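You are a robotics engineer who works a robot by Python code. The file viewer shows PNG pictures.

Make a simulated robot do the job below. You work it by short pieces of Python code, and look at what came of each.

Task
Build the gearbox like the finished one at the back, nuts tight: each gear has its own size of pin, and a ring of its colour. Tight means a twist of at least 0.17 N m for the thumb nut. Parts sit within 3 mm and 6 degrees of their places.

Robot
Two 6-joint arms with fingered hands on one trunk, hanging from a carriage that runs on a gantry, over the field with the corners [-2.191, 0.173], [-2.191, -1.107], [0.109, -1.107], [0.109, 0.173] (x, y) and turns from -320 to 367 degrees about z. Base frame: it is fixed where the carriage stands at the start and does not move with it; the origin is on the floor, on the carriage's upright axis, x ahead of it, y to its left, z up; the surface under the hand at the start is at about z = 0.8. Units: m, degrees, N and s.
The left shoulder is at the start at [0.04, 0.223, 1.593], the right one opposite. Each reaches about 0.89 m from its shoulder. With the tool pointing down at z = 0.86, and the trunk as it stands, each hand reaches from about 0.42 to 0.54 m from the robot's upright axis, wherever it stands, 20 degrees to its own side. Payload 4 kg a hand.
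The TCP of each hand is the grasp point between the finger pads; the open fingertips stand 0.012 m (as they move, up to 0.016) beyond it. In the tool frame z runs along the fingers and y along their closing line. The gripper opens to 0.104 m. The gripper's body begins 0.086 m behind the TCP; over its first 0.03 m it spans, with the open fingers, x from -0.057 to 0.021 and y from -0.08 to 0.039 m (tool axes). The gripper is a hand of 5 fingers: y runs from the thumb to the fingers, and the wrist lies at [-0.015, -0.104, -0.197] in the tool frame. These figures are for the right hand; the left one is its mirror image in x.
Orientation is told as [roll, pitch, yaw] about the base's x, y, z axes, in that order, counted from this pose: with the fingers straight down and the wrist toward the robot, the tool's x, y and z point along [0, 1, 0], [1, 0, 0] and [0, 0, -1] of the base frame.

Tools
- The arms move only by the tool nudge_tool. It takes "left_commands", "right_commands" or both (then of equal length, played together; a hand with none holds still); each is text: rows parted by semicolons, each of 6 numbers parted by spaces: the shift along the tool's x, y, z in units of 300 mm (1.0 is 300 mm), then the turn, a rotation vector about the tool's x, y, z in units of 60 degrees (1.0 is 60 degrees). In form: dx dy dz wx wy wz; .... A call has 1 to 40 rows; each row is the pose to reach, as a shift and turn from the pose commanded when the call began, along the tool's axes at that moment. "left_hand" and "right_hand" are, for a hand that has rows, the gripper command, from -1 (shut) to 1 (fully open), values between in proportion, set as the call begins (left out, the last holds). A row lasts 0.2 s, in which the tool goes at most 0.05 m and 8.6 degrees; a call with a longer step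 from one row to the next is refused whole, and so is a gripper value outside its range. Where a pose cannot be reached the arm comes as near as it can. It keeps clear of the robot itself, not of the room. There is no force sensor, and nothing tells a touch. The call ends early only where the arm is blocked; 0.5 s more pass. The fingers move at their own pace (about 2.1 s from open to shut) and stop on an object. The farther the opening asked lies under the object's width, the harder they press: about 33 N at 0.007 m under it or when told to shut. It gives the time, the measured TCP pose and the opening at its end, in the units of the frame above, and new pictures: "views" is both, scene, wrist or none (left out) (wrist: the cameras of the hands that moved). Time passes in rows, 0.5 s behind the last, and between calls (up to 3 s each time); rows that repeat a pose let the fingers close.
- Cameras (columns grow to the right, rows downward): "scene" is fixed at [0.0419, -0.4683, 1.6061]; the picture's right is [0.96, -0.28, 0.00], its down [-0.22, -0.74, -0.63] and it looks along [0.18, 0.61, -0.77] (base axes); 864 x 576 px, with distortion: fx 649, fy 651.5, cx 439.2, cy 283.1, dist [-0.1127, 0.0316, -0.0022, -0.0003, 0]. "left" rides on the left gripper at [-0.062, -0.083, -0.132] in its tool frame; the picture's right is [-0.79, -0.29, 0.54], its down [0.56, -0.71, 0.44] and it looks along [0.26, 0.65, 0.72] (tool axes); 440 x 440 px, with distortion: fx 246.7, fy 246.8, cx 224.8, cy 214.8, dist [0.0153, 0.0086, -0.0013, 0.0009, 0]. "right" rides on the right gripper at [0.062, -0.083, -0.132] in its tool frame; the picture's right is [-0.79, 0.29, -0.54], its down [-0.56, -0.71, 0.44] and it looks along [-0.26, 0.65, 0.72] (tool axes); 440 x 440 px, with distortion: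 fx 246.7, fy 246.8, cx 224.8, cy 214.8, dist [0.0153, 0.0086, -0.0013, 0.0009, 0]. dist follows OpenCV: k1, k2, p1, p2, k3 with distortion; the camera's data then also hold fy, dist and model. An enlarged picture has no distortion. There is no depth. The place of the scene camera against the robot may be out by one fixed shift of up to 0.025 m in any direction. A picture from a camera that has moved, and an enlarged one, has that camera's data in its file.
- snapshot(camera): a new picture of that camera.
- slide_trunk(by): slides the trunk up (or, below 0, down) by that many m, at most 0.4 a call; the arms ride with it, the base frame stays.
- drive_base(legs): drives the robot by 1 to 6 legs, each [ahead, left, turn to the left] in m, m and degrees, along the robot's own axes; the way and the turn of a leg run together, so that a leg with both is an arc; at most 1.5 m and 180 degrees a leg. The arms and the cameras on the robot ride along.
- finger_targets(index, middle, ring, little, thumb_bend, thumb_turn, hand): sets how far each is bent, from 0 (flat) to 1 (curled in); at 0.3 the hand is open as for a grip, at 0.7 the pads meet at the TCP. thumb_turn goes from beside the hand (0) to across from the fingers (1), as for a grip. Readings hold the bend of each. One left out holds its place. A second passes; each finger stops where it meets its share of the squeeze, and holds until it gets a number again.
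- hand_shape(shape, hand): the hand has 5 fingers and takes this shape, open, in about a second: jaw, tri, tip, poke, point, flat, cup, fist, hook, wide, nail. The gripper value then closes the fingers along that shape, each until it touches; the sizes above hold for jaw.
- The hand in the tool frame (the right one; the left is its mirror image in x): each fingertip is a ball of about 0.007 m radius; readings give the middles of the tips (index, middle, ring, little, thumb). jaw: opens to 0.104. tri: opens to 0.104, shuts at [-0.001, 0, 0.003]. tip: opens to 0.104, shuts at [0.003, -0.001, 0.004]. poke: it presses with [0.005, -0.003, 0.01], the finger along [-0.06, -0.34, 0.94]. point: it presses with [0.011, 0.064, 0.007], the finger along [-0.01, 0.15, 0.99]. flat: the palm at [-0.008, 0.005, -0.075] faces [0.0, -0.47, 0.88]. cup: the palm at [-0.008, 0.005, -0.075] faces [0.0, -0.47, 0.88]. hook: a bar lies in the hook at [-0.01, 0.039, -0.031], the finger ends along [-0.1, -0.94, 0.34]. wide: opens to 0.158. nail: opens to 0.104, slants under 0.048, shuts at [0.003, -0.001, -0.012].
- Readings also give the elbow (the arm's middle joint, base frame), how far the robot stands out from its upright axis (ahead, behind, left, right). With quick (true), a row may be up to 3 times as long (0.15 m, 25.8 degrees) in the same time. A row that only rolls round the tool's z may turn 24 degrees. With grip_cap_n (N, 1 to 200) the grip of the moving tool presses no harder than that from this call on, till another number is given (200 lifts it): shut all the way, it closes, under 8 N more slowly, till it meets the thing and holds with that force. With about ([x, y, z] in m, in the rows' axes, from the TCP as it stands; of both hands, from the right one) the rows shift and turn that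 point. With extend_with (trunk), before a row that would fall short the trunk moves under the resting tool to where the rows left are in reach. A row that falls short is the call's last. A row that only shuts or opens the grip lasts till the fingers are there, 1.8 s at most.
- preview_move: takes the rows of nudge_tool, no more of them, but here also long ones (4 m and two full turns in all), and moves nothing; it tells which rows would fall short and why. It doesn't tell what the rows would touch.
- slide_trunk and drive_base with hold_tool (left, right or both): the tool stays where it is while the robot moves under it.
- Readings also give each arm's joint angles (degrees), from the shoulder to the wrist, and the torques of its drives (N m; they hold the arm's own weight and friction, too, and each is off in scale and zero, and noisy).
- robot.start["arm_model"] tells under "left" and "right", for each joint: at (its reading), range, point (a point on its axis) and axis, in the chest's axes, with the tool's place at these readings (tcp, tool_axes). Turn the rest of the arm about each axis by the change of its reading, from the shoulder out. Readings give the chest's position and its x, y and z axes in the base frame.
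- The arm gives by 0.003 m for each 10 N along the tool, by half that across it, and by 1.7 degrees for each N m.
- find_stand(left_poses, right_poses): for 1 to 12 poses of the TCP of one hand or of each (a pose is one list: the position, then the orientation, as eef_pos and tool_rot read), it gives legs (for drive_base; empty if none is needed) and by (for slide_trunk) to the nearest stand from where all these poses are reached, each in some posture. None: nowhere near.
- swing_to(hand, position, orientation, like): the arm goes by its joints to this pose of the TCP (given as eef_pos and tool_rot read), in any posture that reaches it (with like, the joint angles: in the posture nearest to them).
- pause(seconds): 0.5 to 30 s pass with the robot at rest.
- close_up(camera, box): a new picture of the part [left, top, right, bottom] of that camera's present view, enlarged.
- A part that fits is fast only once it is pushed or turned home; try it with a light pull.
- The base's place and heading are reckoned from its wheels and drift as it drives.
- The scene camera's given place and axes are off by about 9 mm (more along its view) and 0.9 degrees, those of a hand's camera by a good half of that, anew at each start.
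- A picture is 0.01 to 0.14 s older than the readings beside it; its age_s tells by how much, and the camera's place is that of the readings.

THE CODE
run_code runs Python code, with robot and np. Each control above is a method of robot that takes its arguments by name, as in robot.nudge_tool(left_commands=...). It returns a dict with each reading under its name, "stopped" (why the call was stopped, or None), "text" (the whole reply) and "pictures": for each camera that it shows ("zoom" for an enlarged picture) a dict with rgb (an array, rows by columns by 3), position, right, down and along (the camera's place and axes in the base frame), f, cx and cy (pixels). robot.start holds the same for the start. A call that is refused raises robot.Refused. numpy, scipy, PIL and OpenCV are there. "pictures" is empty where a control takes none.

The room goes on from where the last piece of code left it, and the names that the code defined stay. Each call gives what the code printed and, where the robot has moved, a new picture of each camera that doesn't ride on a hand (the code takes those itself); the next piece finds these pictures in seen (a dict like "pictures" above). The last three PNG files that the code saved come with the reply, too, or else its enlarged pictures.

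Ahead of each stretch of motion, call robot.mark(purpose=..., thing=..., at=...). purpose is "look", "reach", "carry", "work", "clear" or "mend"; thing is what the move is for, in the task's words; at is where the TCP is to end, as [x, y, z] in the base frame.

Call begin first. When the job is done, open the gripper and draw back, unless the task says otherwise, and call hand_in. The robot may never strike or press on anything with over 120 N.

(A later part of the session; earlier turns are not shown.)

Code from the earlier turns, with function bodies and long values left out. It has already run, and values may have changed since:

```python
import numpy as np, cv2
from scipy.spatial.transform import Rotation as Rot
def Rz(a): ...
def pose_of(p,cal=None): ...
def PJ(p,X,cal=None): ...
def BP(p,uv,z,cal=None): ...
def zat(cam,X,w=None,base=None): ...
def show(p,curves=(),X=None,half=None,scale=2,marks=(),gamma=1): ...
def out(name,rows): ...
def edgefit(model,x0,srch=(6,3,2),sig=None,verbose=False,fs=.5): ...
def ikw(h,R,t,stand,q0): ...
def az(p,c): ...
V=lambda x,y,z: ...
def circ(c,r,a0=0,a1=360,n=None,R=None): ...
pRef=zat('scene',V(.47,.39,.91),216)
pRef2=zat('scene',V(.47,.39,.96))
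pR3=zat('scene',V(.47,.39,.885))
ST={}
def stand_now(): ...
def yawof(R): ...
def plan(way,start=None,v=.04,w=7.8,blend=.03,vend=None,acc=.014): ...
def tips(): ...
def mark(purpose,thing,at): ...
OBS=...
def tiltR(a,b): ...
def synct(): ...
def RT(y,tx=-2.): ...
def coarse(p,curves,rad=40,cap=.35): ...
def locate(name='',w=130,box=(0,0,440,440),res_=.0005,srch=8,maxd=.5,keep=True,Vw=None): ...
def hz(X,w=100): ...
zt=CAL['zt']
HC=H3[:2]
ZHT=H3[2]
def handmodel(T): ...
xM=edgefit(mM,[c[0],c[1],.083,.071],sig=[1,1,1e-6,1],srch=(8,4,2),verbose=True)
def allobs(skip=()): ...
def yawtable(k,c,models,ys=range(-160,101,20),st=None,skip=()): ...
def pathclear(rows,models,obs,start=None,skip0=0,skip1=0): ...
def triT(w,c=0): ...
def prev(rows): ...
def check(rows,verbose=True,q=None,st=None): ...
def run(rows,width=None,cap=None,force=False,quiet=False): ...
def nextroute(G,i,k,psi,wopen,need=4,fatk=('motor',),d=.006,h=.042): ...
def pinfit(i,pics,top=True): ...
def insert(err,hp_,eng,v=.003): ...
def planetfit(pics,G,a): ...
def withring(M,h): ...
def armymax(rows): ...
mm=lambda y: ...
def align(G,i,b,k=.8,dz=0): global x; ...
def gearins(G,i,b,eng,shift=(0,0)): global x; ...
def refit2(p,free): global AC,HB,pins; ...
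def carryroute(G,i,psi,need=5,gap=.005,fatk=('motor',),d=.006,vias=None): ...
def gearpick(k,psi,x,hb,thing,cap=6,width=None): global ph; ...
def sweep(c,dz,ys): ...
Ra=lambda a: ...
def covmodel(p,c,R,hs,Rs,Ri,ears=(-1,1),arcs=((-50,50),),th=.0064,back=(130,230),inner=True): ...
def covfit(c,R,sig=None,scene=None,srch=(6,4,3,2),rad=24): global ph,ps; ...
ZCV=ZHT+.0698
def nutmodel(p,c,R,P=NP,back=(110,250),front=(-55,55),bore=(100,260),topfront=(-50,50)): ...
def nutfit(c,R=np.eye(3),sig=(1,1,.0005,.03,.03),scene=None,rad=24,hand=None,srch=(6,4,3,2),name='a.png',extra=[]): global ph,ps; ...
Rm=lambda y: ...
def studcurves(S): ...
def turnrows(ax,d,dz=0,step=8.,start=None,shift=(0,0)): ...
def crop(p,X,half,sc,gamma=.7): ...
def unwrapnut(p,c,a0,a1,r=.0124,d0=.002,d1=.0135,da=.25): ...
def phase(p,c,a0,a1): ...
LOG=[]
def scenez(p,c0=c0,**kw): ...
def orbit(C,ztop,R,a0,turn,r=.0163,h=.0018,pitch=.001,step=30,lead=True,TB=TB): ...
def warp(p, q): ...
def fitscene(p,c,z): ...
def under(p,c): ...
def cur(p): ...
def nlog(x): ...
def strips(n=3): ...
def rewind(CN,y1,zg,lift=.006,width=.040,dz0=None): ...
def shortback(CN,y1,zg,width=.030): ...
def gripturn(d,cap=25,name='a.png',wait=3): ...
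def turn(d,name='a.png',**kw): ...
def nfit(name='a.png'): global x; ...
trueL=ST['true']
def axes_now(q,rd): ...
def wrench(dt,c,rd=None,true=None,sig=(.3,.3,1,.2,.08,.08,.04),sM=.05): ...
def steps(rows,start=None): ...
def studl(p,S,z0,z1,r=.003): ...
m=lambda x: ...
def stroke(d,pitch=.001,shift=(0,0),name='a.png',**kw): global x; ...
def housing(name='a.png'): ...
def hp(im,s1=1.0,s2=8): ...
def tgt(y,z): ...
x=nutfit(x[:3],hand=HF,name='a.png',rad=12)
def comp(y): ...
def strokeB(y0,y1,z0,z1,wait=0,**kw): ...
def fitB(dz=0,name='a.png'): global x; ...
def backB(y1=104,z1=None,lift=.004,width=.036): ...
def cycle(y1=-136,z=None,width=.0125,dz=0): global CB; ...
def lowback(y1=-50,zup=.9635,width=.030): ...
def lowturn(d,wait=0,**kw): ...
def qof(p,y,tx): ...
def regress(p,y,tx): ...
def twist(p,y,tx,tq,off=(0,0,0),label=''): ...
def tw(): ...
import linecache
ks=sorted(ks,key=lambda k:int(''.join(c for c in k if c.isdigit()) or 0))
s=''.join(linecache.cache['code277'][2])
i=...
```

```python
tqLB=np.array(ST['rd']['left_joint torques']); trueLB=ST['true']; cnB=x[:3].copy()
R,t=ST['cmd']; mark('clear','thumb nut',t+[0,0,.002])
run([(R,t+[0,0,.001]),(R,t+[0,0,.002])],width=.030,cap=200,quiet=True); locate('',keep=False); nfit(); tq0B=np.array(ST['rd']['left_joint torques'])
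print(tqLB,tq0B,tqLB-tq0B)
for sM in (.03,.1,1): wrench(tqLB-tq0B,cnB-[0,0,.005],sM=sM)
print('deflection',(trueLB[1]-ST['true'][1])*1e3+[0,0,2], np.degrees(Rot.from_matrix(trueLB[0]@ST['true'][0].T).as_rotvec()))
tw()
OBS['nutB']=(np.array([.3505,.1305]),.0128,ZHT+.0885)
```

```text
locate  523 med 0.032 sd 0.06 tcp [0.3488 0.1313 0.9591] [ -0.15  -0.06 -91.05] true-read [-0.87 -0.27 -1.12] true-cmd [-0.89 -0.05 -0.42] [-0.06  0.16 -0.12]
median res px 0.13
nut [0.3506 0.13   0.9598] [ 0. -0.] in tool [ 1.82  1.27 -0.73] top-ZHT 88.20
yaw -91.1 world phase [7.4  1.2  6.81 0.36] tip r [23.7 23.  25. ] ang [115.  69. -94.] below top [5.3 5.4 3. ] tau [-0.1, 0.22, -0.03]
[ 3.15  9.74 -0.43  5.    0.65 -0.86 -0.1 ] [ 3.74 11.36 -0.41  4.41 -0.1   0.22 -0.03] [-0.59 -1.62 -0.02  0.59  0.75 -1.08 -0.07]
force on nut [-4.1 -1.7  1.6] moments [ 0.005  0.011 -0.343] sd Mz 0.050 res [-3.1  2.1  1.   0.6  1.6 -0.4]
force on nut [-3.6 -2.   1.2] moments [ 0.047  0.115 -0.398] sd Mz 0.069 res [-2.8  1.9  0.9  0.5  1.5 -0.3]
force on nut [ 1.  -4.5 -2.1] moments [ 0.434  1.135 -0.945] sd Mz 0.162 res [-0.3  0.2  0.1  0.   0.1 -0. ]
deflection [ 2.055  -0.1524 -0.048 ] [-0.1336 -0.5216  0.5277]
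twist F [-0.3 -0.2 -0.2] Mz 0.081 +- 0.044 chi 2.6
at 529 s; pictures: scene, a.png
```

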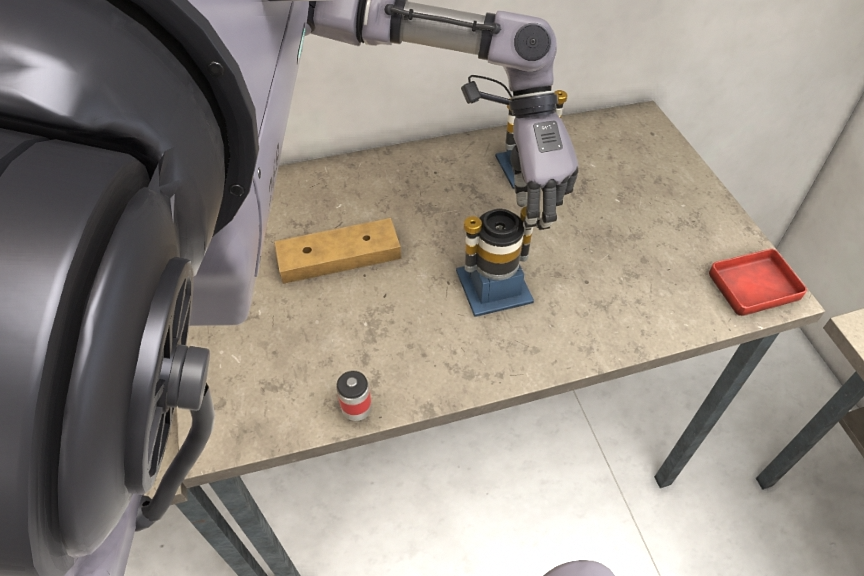

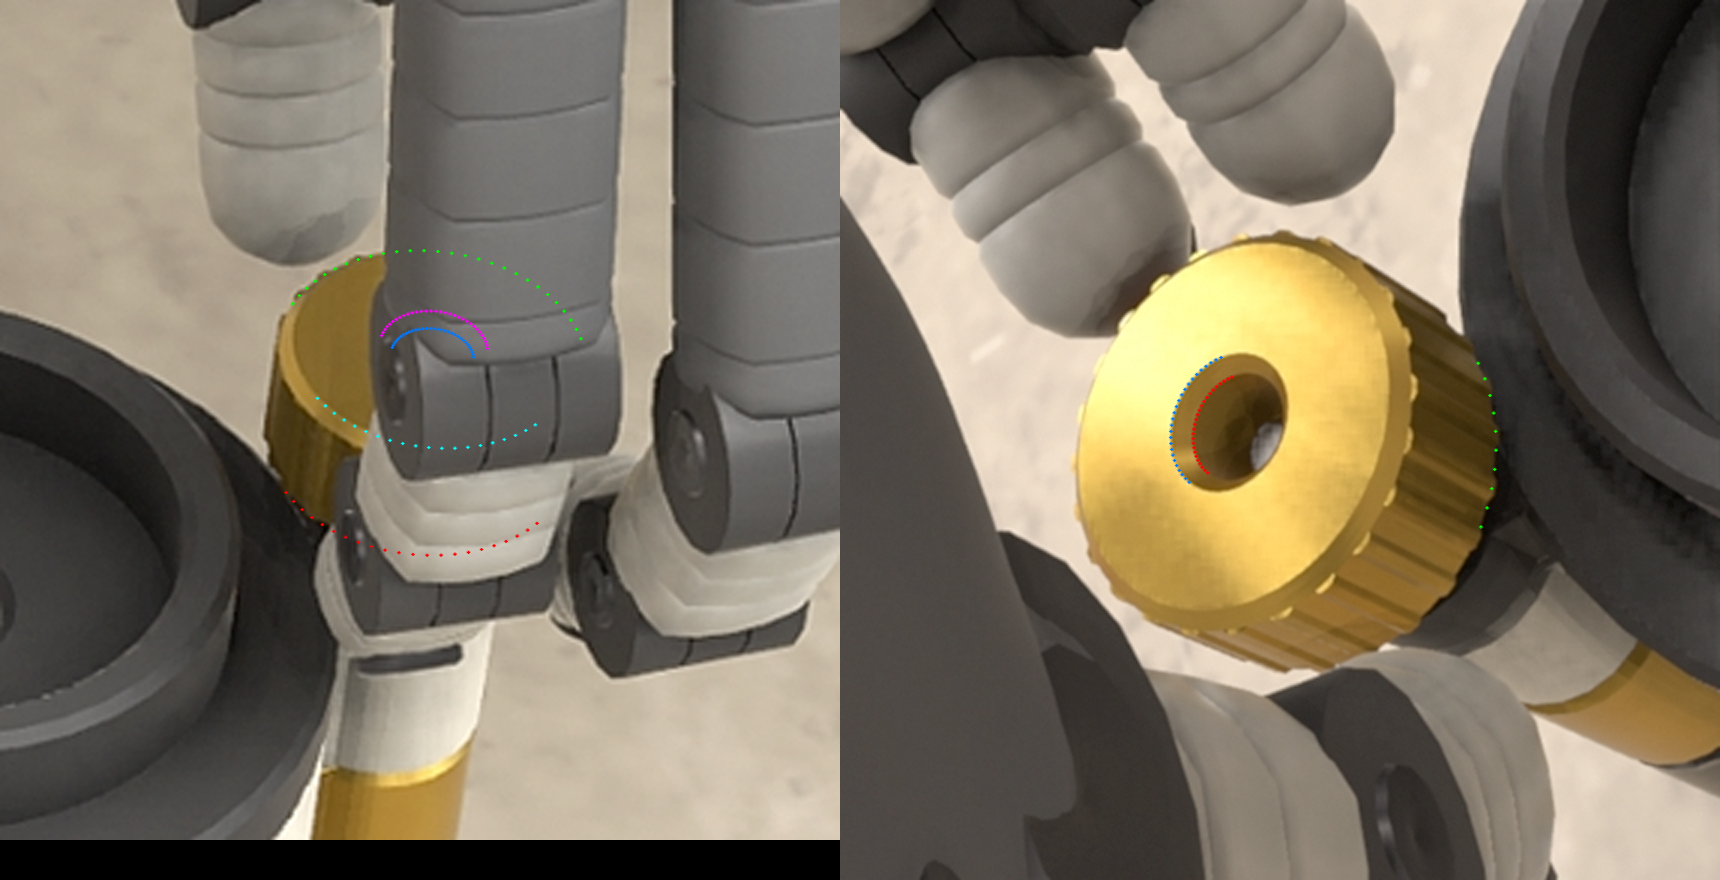

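```python
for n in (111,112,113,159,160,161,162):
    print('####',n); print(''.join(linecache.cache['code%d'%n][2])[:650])
pM=zat('scene',np.r_[0.0488,-0.0312,zt+.045]); 
out('a.png',[[show(pM,[],V(*xM[:2],zt+.048),170,2.6),show(pRef,[],V(.47,.39,.97),170,2.6)],[show(pRef2,[],V(.47,.39,.97),220,2),show(pR3,[],V(.47,.39,.97),220,2)]])
```

```text
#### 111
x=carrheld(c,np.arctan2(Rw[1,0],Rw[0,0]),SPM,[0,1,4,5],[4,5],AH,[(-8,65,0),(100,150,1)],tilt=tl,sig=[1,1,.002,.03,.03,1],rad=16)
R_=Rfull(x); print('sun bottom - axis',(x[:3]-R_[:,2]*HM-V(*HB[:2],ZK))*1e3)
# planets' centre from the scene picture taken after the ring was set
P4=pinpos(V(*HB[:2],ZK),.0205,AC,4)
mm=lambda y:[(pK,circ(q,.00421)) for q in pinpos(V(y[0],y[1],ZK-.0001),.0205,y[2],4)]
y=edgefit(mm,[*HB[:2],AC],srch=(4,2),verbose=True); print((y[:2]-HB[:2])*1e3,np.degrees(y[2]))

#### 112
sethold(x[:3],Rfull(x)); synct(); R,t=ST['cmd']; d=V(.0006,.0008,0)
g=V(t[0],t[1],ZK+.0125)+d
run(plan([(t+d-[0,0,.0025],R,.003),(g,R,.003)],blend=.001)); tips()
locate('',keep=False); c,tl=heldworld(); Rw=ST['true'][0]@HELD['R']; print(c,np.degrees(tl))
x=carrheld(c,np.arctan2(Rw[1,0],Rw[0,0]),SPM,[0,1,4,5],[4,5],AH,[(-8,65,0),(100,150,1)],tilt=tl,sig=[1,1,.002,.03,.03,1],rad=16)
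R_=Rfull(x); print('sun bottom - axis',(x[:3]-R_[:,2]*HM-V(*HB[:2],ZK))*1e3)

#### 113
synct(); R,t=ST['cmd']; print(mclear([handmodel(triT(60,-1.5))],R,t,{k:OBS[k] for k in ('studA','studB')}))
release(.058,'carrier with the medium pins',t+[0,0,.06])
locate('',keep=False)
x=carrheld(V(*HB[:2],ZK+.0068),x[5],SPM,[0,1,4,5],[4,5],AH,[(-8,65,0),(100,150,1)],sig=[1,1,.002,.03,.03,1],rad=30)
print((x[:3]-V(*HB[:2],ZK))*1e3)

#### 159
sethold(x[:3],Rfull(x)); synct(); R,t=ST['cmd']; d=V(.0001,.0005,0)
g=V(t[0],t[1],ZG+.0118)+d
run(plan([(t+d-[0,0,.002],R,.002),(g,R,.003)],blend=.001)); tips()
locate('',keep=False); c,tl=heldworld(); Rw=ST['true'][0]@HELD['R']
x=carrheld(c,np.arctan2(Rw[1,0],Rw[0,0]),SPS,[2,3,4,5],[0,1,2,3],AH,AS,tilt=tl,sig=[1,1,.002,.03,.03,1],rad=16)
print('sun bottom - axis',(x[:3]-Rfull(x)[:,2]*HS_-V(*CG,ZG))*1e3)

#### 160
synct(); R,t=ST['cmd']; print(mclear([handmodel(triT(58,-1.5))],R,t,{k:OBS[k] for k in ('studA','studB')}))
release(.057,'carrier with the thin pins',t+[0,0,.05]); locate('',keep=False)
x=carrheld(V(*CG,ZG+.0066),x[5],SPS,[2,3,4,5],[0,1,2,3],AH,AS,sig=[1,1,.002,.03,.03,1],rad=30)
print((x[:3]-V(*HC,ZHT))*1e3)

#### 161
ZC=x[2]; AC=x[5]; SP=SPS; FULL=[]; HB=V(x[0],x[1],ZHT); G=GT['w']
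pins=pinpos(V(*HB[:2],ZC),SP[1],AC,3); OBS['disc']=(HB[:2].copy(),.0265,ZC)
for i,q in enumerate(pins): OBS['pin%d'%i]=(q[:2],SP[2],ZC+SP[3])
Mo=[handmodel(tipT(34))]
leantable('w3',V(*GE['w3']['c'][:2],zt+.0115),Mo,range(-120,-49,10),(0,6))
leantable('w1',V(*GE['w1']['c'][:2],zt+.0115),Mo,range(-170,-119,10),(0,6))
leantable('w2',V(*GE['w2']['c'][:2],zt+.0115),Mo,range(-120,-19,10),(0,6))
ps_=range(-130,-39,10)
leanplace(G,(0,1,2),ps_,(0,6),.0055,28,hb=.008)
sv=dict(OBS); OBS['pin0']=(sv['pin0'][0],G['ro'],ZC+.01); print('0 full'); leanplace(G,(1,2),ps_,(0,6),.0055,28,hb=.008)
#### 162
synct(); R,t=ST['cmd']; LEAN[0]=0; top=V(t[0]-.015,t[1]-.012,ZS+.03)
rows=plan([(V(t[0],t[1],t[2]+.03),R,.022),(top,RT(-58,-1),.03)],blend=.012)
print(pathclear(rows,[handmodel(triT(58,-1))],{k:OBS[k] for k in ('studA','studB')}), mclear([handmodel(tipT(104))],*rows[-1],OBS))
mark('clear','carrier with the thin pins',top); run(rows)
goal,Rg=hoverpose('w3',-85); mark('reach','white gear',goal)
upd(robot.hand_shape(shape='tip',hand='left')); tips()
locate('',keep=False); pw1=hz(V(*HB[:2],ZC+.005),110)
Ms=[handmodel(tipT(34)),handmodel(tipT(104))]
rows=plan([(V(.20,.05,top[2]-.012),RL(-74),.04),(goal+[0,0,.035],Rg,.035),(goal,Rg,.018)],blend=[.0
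at 529 s; pictures: a.png
```

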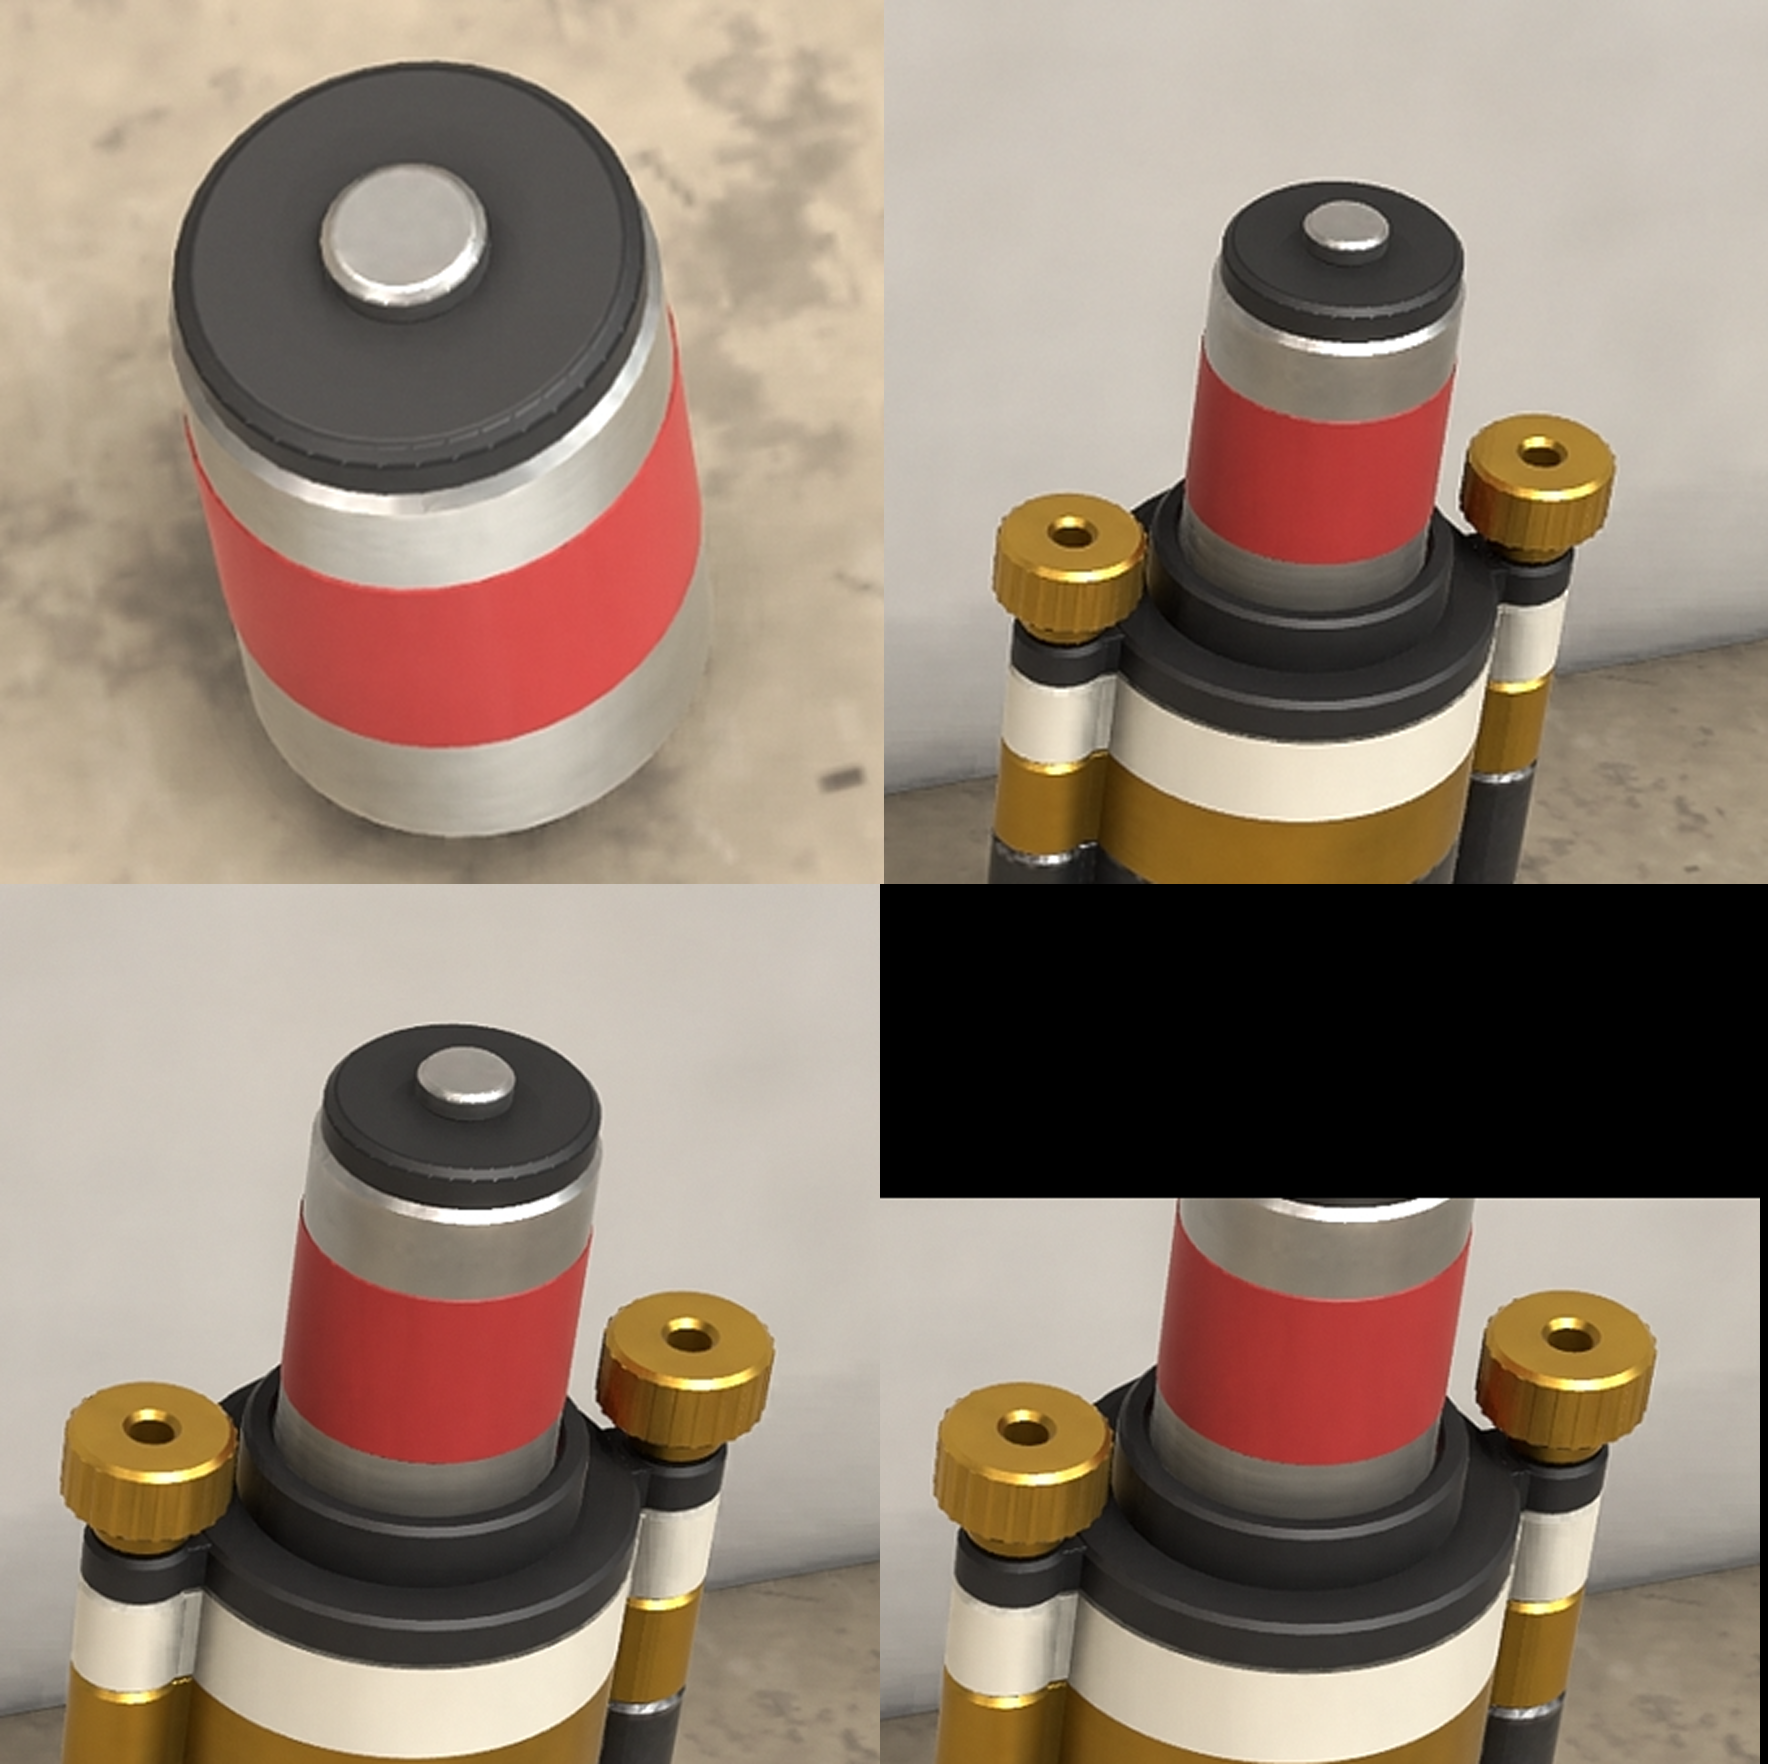

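```python
MP=dict(Rl=.0206,l1=.025,l2=.052,Rc=.0195,c1=.0042,c2=.0095,Rb=.0205,b=.0695)
def motmodel(p,c,R=np.eye(3),P=None,use=('l1','l2','c2','c1','b','s'),arc=(-65,65),back=(110,250)):
    P=P or MP; a=az(p,c); o=[]; ax=R[:,2]; Rr=R@Rz(-np.arctan2(R[1,0],R[0,0]))
    for k,r in (('l1','Rl'),('l2','Rl'),('c2','Rc'),('b','Rb')):
        if k in use: A=use[k] if isinstance(use,dict) and use[k] else arc; o.append(circ(c-ax*P[k],P[r],a+A[0],a+A[1],R=Rr))
    if 'c1' in use: A=use['c1'] if isinstance(use,dict) and use['c1'] else back; o.append(circ(c-ax*P['c1'],P['Rc'],a+A[0],a+A[1],R=Rr))
    if 's' in use:
        t=Rr.T@(pose_of(p)[1]-c); a_=np.arctan2(t[1],t[0]); b_=np.arccos(P['Rl']/np.hypot(*t[:2]))
        for s in (use['s'] if isinstance(use,dict) and use['s'] else (-1,1)):
            o.append(c+np.c_[np.full(12,P['Rl']*np.cos(a_+s*b_)),np.full(12,P['Rl']*np.sin(a_+s*b_)),-np.linspace(P['l1']+.002,P['l2']-.002,12)]@Rr.T)
    return o
cM0=V(xM[0],xM[1],zt+.083); cR0=V(.47,.39,ZHT+.1403)
print(xM)
out('a.png',[[show(pM,motmodel(pM,cM0),cM0-[0,0,.035],170,2.6),show(pRef2,motmodel(pRef2,cR0),cR0-[0,0,.035],170,2.6)]])
M56=handmodel(triT(56,-1)); g=V(*xM[:2],zt+.066)
yawtable('motor',g,[M56],range(-170,61,10))
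for dz in (0,.04,.08):
    for z in (.99,1.03): print(z,end=' '); sweep(V(*HC[:2],z),dz,None)
```

```text
[ 0.0488 -0.0312  0.083   0.0691]
motor:  -150:[m3 s90 c99] -140:[m6 s88 c99] -130:[m9 s88 c99] -120:[m12 s90 c99] -110:[m14 s92 c99] -100:[m14 s94 c99] -90:[m11 s96 c99] -80:[m8 s98 c99] -70:[m5 s99 c99] -60:[m3 s97 c99] -50:[m1 s89 c99] -40:[m0 s79 c99]
0.99 dz 0 range -140 110 min sv (60, -70) min margin (14, 90)
1.03 dz 0 range -60 100 min sv (23, -40) min margin (11, -40)
0.99 dz 0.04 range -140 120 min sv (80, -60) min margin (13, 100)
1.03 dz 0.04 range -140 110 min sv (60, -70) min margin (14, 90)
0.99 dz 0.08 range -150 130 min sv (85, -60) min margin (12, 110)
1.03 dz 0.08 range -140 120 min sv (80, -60) min margin (13, 100)
at 529 s; pictures: a.png
```

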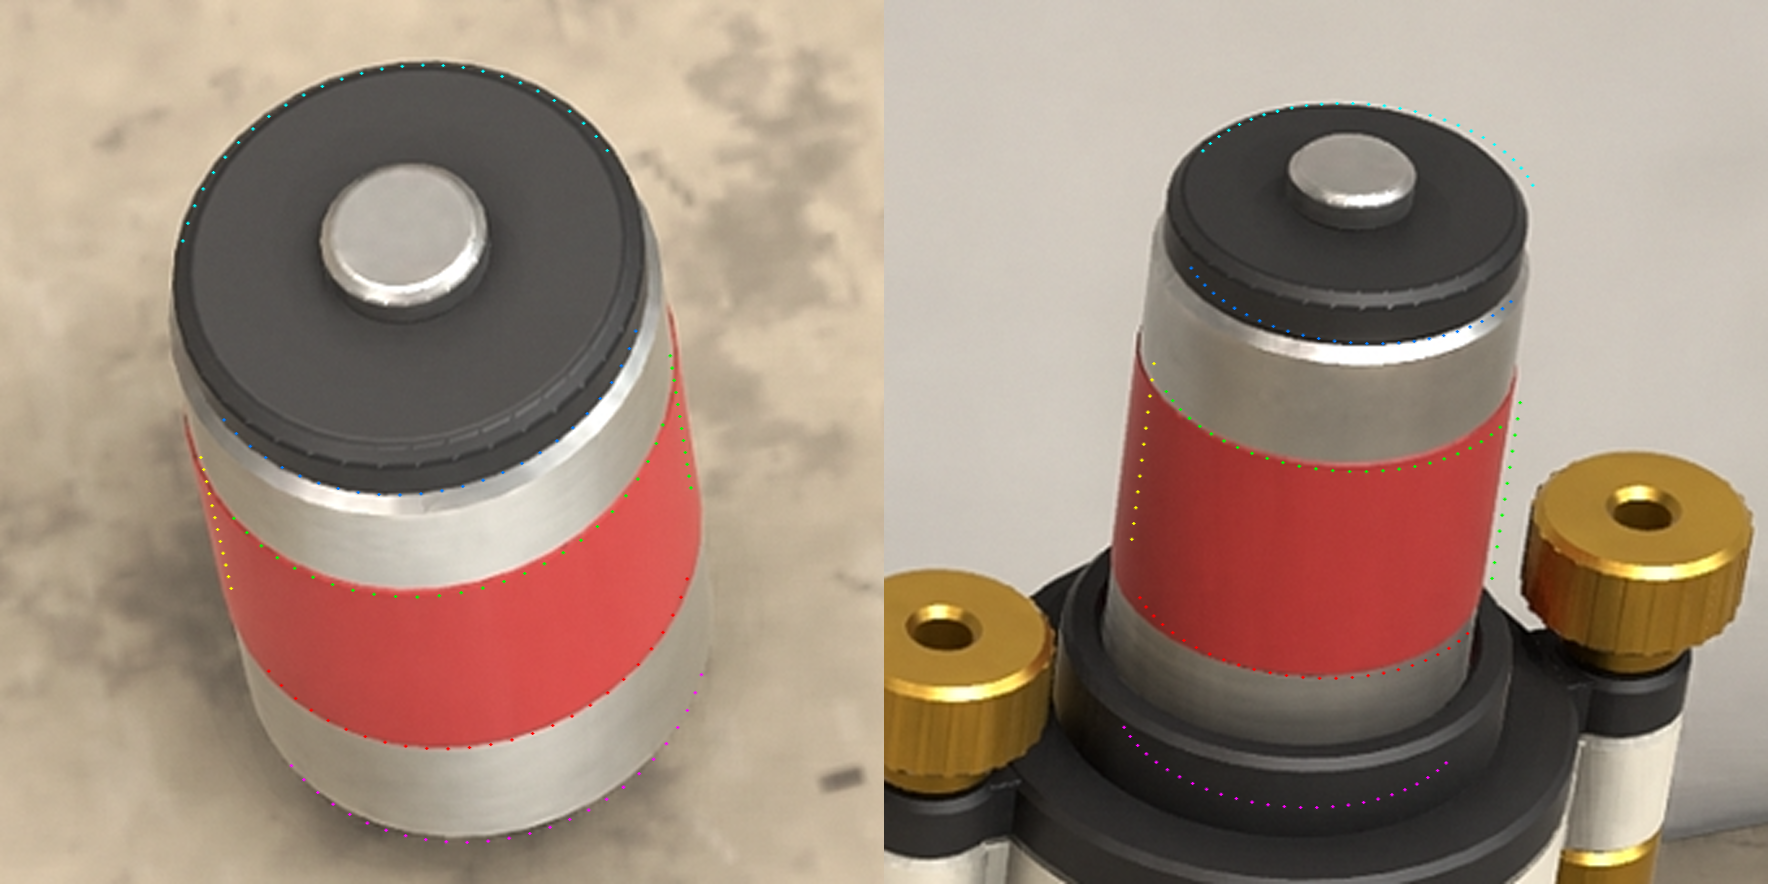

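```python
synct(); R0,t0=ST['cmd']; Rg=RT(-100,0); hov=V(xM[0],xM[1]-.001,zt+.113)
way=[(t0+[0,0,.034],R0,.018),(V(.235,.06,.990),RT(-95,0),.04),(hov+[0,0,.024],Rg,.04),(hov,Rg,.012)]
rows=plan(way,blend=[.018,.06,.016],w=7.4); M30=handmodel(triT(30,0)); M56=handmodel(triT(56,-1))
print(len(rows),steps(rows),pathclear(rows,[M30,M56],allobs(('nutB','studB')),skip0=1),pathclear(rows,[M30,M56],allobs(),skip0=3)); w_=check(rows,True); print(prev(rows))
for R,t in rows: print(np.round(t,3),end=' ')
```

```text
13 (np.float64(0.03995212474113367), np.float64(1.1741615942904)) (16, 'motor', 12) (16, 'motor', 12)
rows 13 margin 10 sv 0.071 err 0.0000 maxdq 10 elbow zmin 1.23 ymax 0.33 [ -51.  -10.  126.   32.  -79. -101.] clear (0.106, 'wrist-nutB')
   shoulder min -10.2
every row is in reach
left fingertips at the last pose, as now bent (base frame): [[0.038, -0.053, 0.911], [0.056, -0.056, 0.911], [0.077, -0.03, 0.971], [0.093, -0.03, 0.977], [0.054, -0.009, 0.912]]
[0.349 0.131 0.969] [0.345 0.129 0.988] [0.318 0.112 0.992] [0.284 0.091 0.991] [0.25  0.07  0.989] [0.215 0.051 0.983] [0.181 0.033 0.975] [0.146 0.016 0.965] [ 0.111 -0.001  0.956] [ 0.077 -0.018  0.946] [ 0.053 -0.03   0.937] [ 0.049 -0.032  0.923] [ 0.049 -0.032  0.915]
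at 529 s; pictures: scene
```

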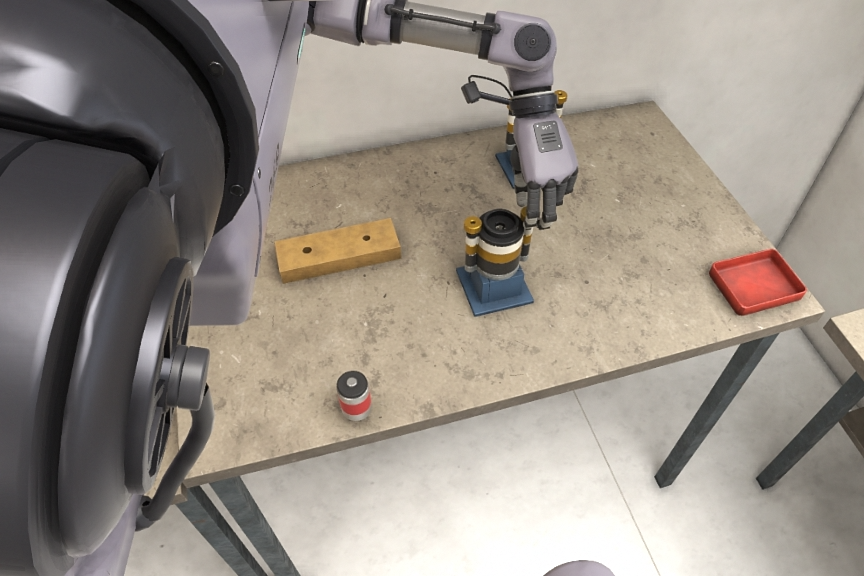

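```python
for y in range(-140,-79,10):
    s=''
    for z in (.113,.064):
        q,e,mg,sv,P=ikw('left',RT(y,0),V(xM[0],xM[1],zt+z),stand_now(),[-51,-10,126,32,-79,-101.]); s+=' %s m%d'%(np.round(q),mg)
    print(y,s)
phS=hz(V(*HC[:2],ZCV),170); psS=zat('scene',V(*HC[:2],ZCV))
def sockmodel(p,c,front=(-60,60),back=(120,240),R=np.eye(3)):
    a=az(p,c); z=R[:,2]
    return [circ(c+z*.010,.0223,a+back[0],a+back[1],R=R),circ(c+z*.009,.026,a+front[0],a+front[1],R=R),circ(c+z*.009,.0213,a+back[0],a+back[1],R=R),circ(c,.0213,a+back[0],a+back[1],R=R),circ(c,.0075,R=R)]
cS0=V(*HC[:2],ZCV)
out('a.png',[[show(psS,sockmodel(psS,cS0),cS0,150,2.9,gamma=.6),show(phS,sockmodel(phS,cS0),scale=2,gamma=.6)]])
```

```text
-140  [ -40.  -18.  120.   12. -105. -134.] m4 [ -37.  -14.  110.   15.  -98. -134.] m8
-130  [ -43.  -15.  122.   19. -100. -124.] m8 [ -40.  -12.  112.   22.  -93. -125.] m11
-120  [ -46.  -12.  124.   25.  -94. -115.] m10 [ -42.  -10.  114.   27.  -86. -117.] m13
-110  [ -48.  -10.  125.   29.  -86. -108.] m12 [ -45.   -8.  115.   31.  -80. -110.] m14
-100  [ -51.   -9.  126.   32.  -79. -101.] m13 [ -47.   -7.  116.   34.  -72. -103.] m15
-90  [-54.  -9. 127.  33. -71. -95.] m11 [-50.  -7. 116.  36. -65. -97.] m15
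-80  [-57. -10. 127.  34. -63. -89.] m8 [-52.  -8. 116.  37. -57. -91.] m13
at 529 s; pictures: a.png
```

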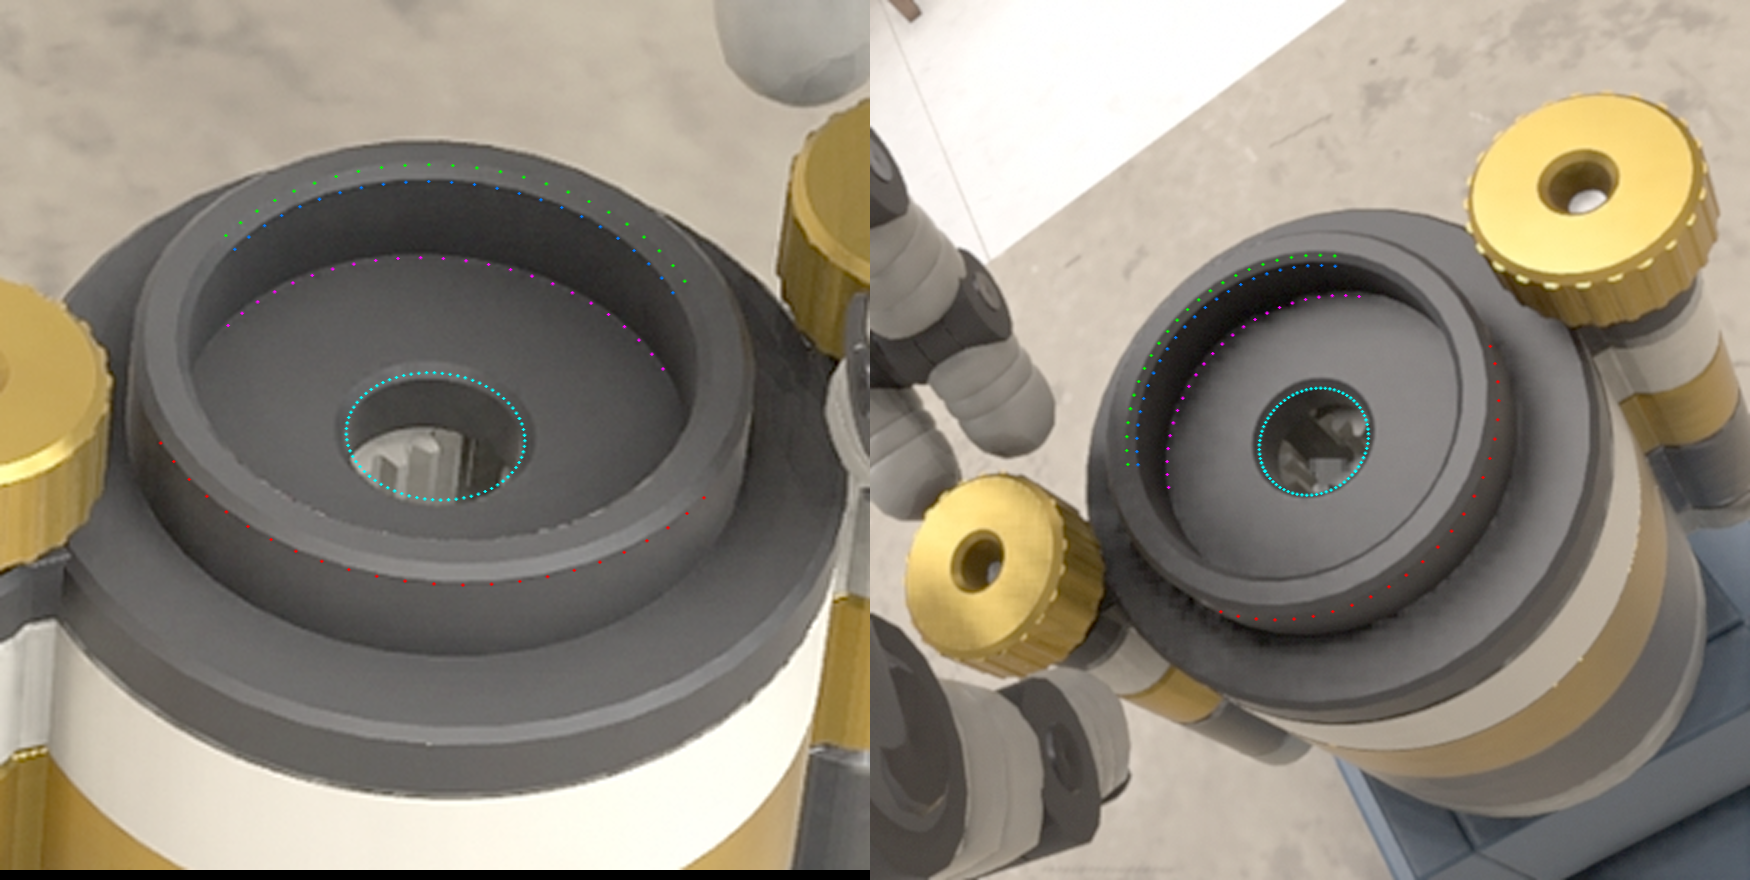

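```python
def sk(p,c,Ri,Ro,h):
    a=az(p,c); return [circ(c+[0,0,h],Ro,a-60,a+60),circ(c+[0,0,h],Ri,a+115,a+245),circ(c,Ri,a+120,a+240),circ(c+[0,0,h+.001],Ri+.001,a-50,a+50),circ(c-[0,0,.001],.0075,a+110,a+250)]
m=lambda y:[(p,q) for p in (psS,phS) for q in sk(p,y[:3],*y[3:])]
ySK=edgefit(m,[*HC[:2],ZCV,.0213,.026,.009],srch=(5,3,2),verbose=True); print(ySK,(ySK[:3]-V(*HC[:2],ZCV))*1e3)
for p in (psS,phS):
    y=edgefit(lambda y:[(p,q) for q in sk(p,V(y[0],y[1],ySK[2]),*ySK[3:])],ySK[:2],srch=(3,2)); print((y-HC[:2])*1e3)
out('a.png',[[show(psS,sk(psS,ySK[:3],*ySK[3:]),cS0,150,2.9,gamma=.6),show(phS,sk(phS,ySK[:3],*ySK[3:]),cS0,110,4,gamma=.6)]])
```

```text
median res px 0.15
[0.3075 0.1309 0.942  0.0213 0.0259 0.009 ] [-0.2126 -0.1665  0.5553]
[-0.1853 -0.176 ]
[-0.2535 -0.1682]
at 529 s; pictures: a.png
```

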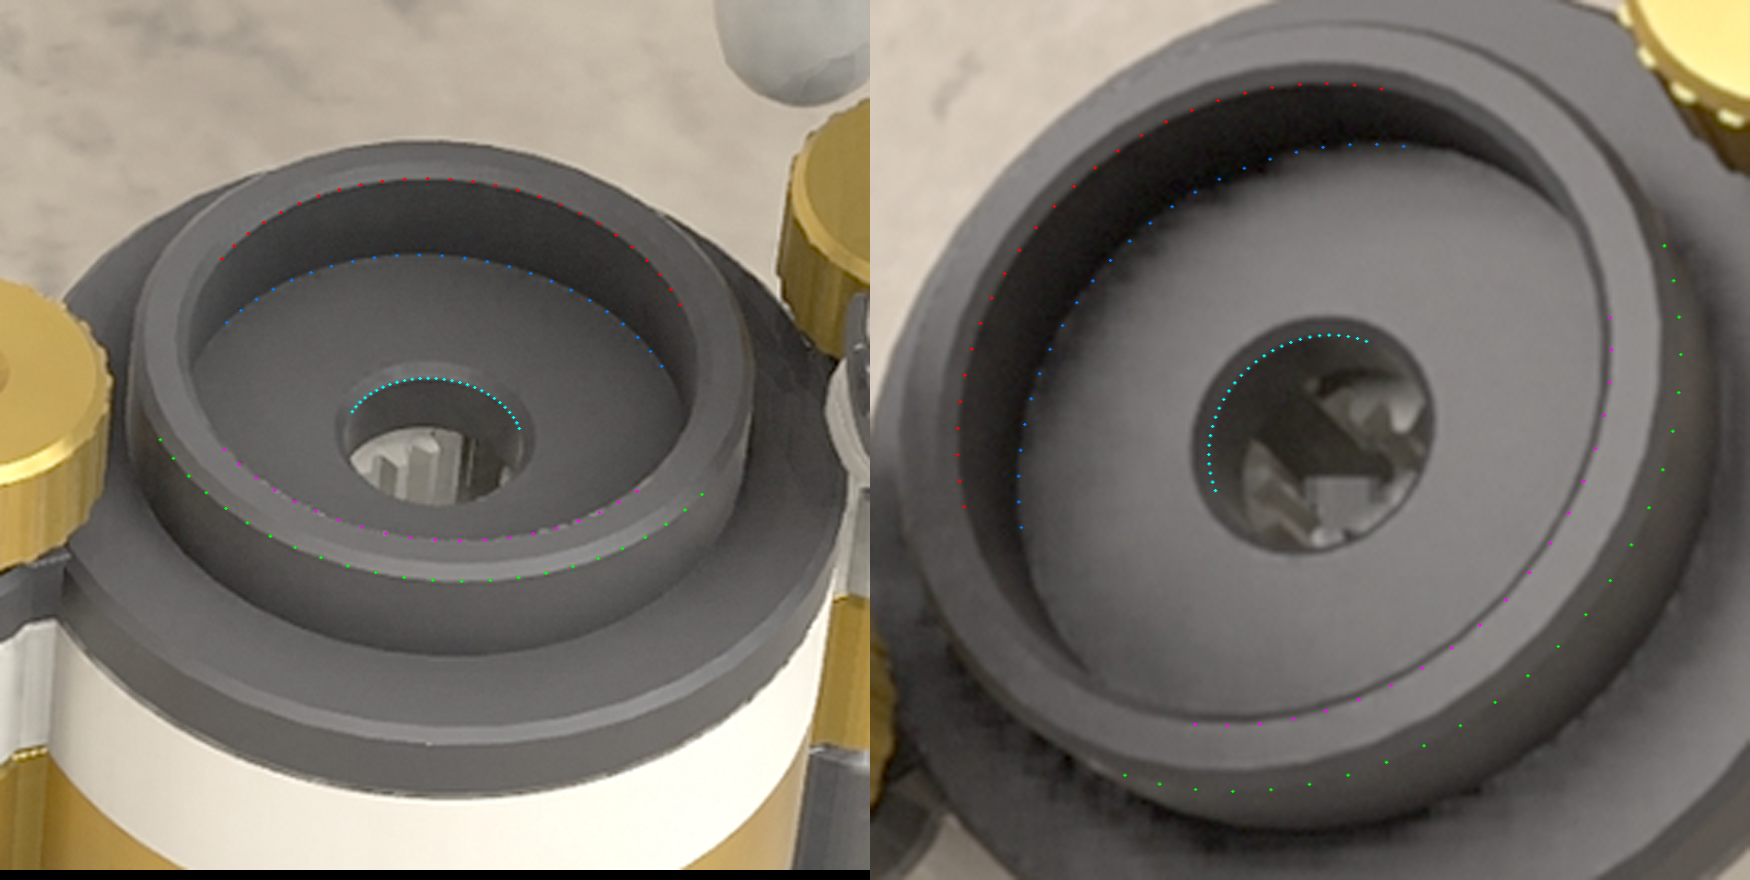

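```python
CSK=ySK[:3].copy(); Rg=RT(-98,0); hov=V(xM[0],xM[1]-.001,zt+.113)
way=[(t0+[0,0,.034],R0,.018),(V(.235,.075,.988),RT(-95,0),.04),(hov+[.003,.004,.017],Rg,.04),(hov,Rg,.010)]
rows=plan(way,blend=[.018,.06,.014],w=7.4)
print(len(rows),steps(rows),pathclear(rows,[M30,M56],allobs(),skip0=3)); w_=check(rows,True); print(prev(rows))
assert w_[0]>1.2
mark('reach','motor',V(xM[0],xM[1],zt+.064)); run(rows,width=.056); tips(); locate('',keep=False)
phM=hz(cM0-[0,0,.035],170); psM=zat('scene',cM0-[0,0,.035])
out('a.png',[[show(psM,motmodel(psM,cM0),cM0-[0,0,.03],220,2),show(phM,motmodel(phM,cM0),scale=2)]])
```

```text
13 (np.float64(0.03932762057583715), np.float64(1.218266110709759)) (16, 'motor', 12)
rows 13 margin 11 sv 0.069 err 0.0000 maxdq 10 elbow zmin 1.24 ymax 0.33 [ -52.  -10.  126.   32.  -77. -100.] clear (0.106, 'wrist-nutB')
   shoulder min -9.6
every row is in reach
left fingertips at the last pose, as now bent (base frame): [[0.039, -0.053, 0.911], [0.057, -0.055, 0.911], [0.076, -0.029, 0.971], [0.093, -0.028, 0.977], [0.053, -0.008, 0.912]]
rows 13 margin 11 sv 0.069 err 0.0000 maxdq 10 elbow zmin 1.24 ymax 0.33 [ -52.  -10.  126.   32.  -77. -100.] clear (0.106, 'wrist-nutB')
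   shoulder min -9.6
t=531.8 tcp [ 0.0495 -0.0308  0.9146] rpy [ -0.2    0.1  -98.12] meas-cmd mm [ 0.7  1.4 -0. ] deg [ 0.13  0.18 -0.12] w 0.0545
tips [[-9.1, 35.1, 4.8], [9.8, 35.0, 4.9], [26.2, -6.8, -55.9], [41.7, -10.1, -62.3], [0.1, -35.7, 2.7]] bend [0.49, 0.49, 0.95, 0.96, 0.5, 1.0]
locate  195 med 0.030 sd 0.21 tcp [ 0.0484 -0.0315  0.9154] [ -0.07  -0.04 -98.22] true-read [-0.06 -0.91  1.18] true-cmd [-0.32  0.73  0.8 ] [-0.03  0.08 -0.22]
at 532 s; pictures: scene, a.png
```

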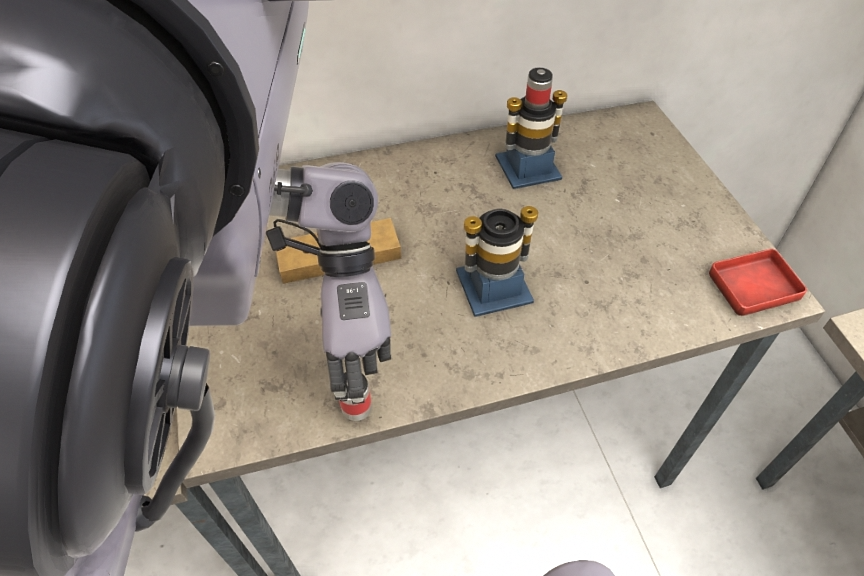

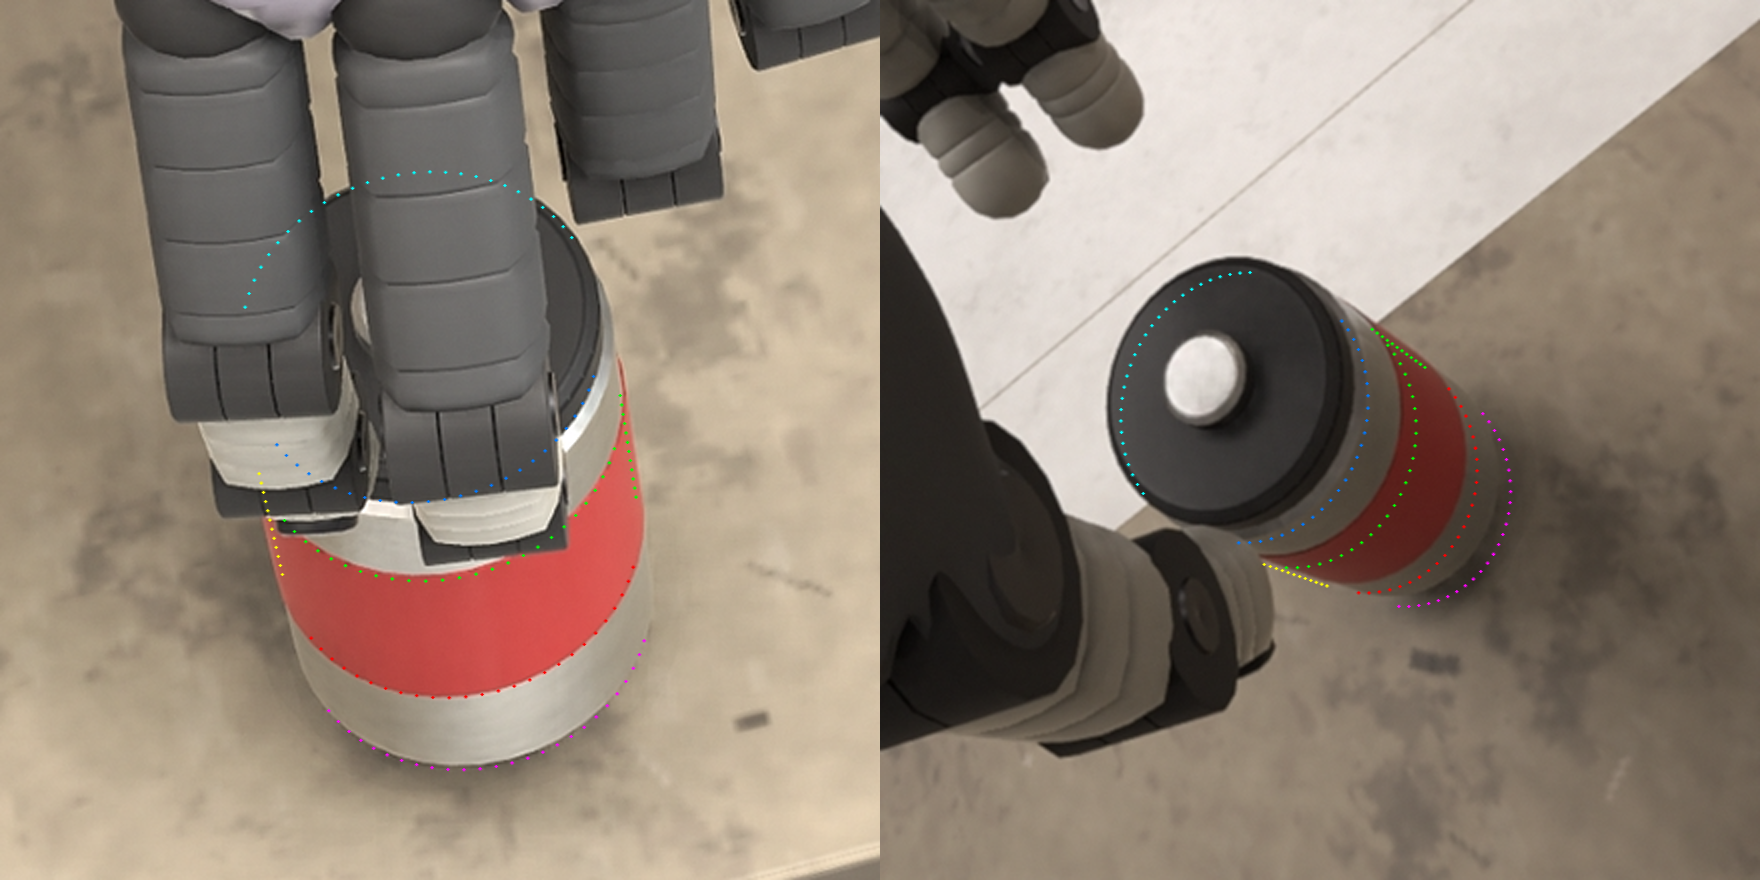

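```python
KS=['Rl','l1','l2','Rc','c1','c2','Rb','b']
# start: slide along the scene ray
best=None
for dz in np.arange(0,.009,.0005):
    c=BP(pM,PJ(pM,cM0),cM0[2]+dz); d=coarse(phM,motmodel(phM,c,use=('l1','l2','c1','c2')),25); print(round(dz*1e3,1),d,end='; ')
    if best is None or np.hypot(*d)<best[0]: best=(np.hypot(*d),c)
c=best[1]
def mm(y):
    P=dict(zip(KS,y[5:])); R=tiltR(y[3],y[4])
    return [(pM,q) for q in motmodel(pM,y[:3],R,P)]+[(phM,q) for q in motmodel(phM,y[:3],R,P,use=dict(l1=None,l2=None,c2=(-45,65),c1=(110,250),b=(-30,50),s=None))]
def boss(p,c,R=np.eye(3)): return [circ(c,.006,R=R)]
y=edgefit(mm,np.r_[c,0,0,[MP[k] for k in KS]],srch=(6,4,3,2),sig=[1,1,1,.02,.02]+[.002,.002,.002,.002,1e-6,.002,.002,.002],verbose=True)
print(y[:3],'top-zt',y[2]-zt,np.degrees(y[3:5]),dict(zip(KS,np.round(y[5:]*1e3,2))))
out('a.png',[[show(pM,[q for p,q in mm(y) if p is pM]+boss(pM,y[:3]),cM0-[0,0,.03],170,2.6),show(phM,[q for p,q in mm(y) if p is phM]+boss(pM,y[:3]),y[:3]-[0,0,.028],120,3.7,gamma=.7)]])
```

```text
0.0 [-7 -7]; 0.5 [-6 -6]; 1.0 [-5 -4]; 1.5 [-3 -3]; 2.0 [-2 -2]; 2.5 [-1 -1]; 3.0 [0 0]; 3.5 [1 2]; 4.0 [2 3]; 4.5 [3 4]; 5.0 [5 5]; 5.5 [6 6]; 6.0 [7 8]; 6.5 [8 9]; 7.0 [10 10]; 7.5 [11 11]; 8.0 [12 13]; 8.5 [13 14]; median res px 0.15
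[ 0.0487 -0.0329  0.887 ] top-zt 0.08539918395800883 [0.0262 0.0681] {'Rl': np.float64(21.17), 'l1': np.float64(22.1), 'l2': np.float64(50.1), 'Rc': np.float64(19.91), 'c1': np.float64(4.2), 'c2': np.float64(8.22), 'Rb': np.float64(20.89), 'b': np.float64(67.04)}
at 532 s; pictures: a.png
```

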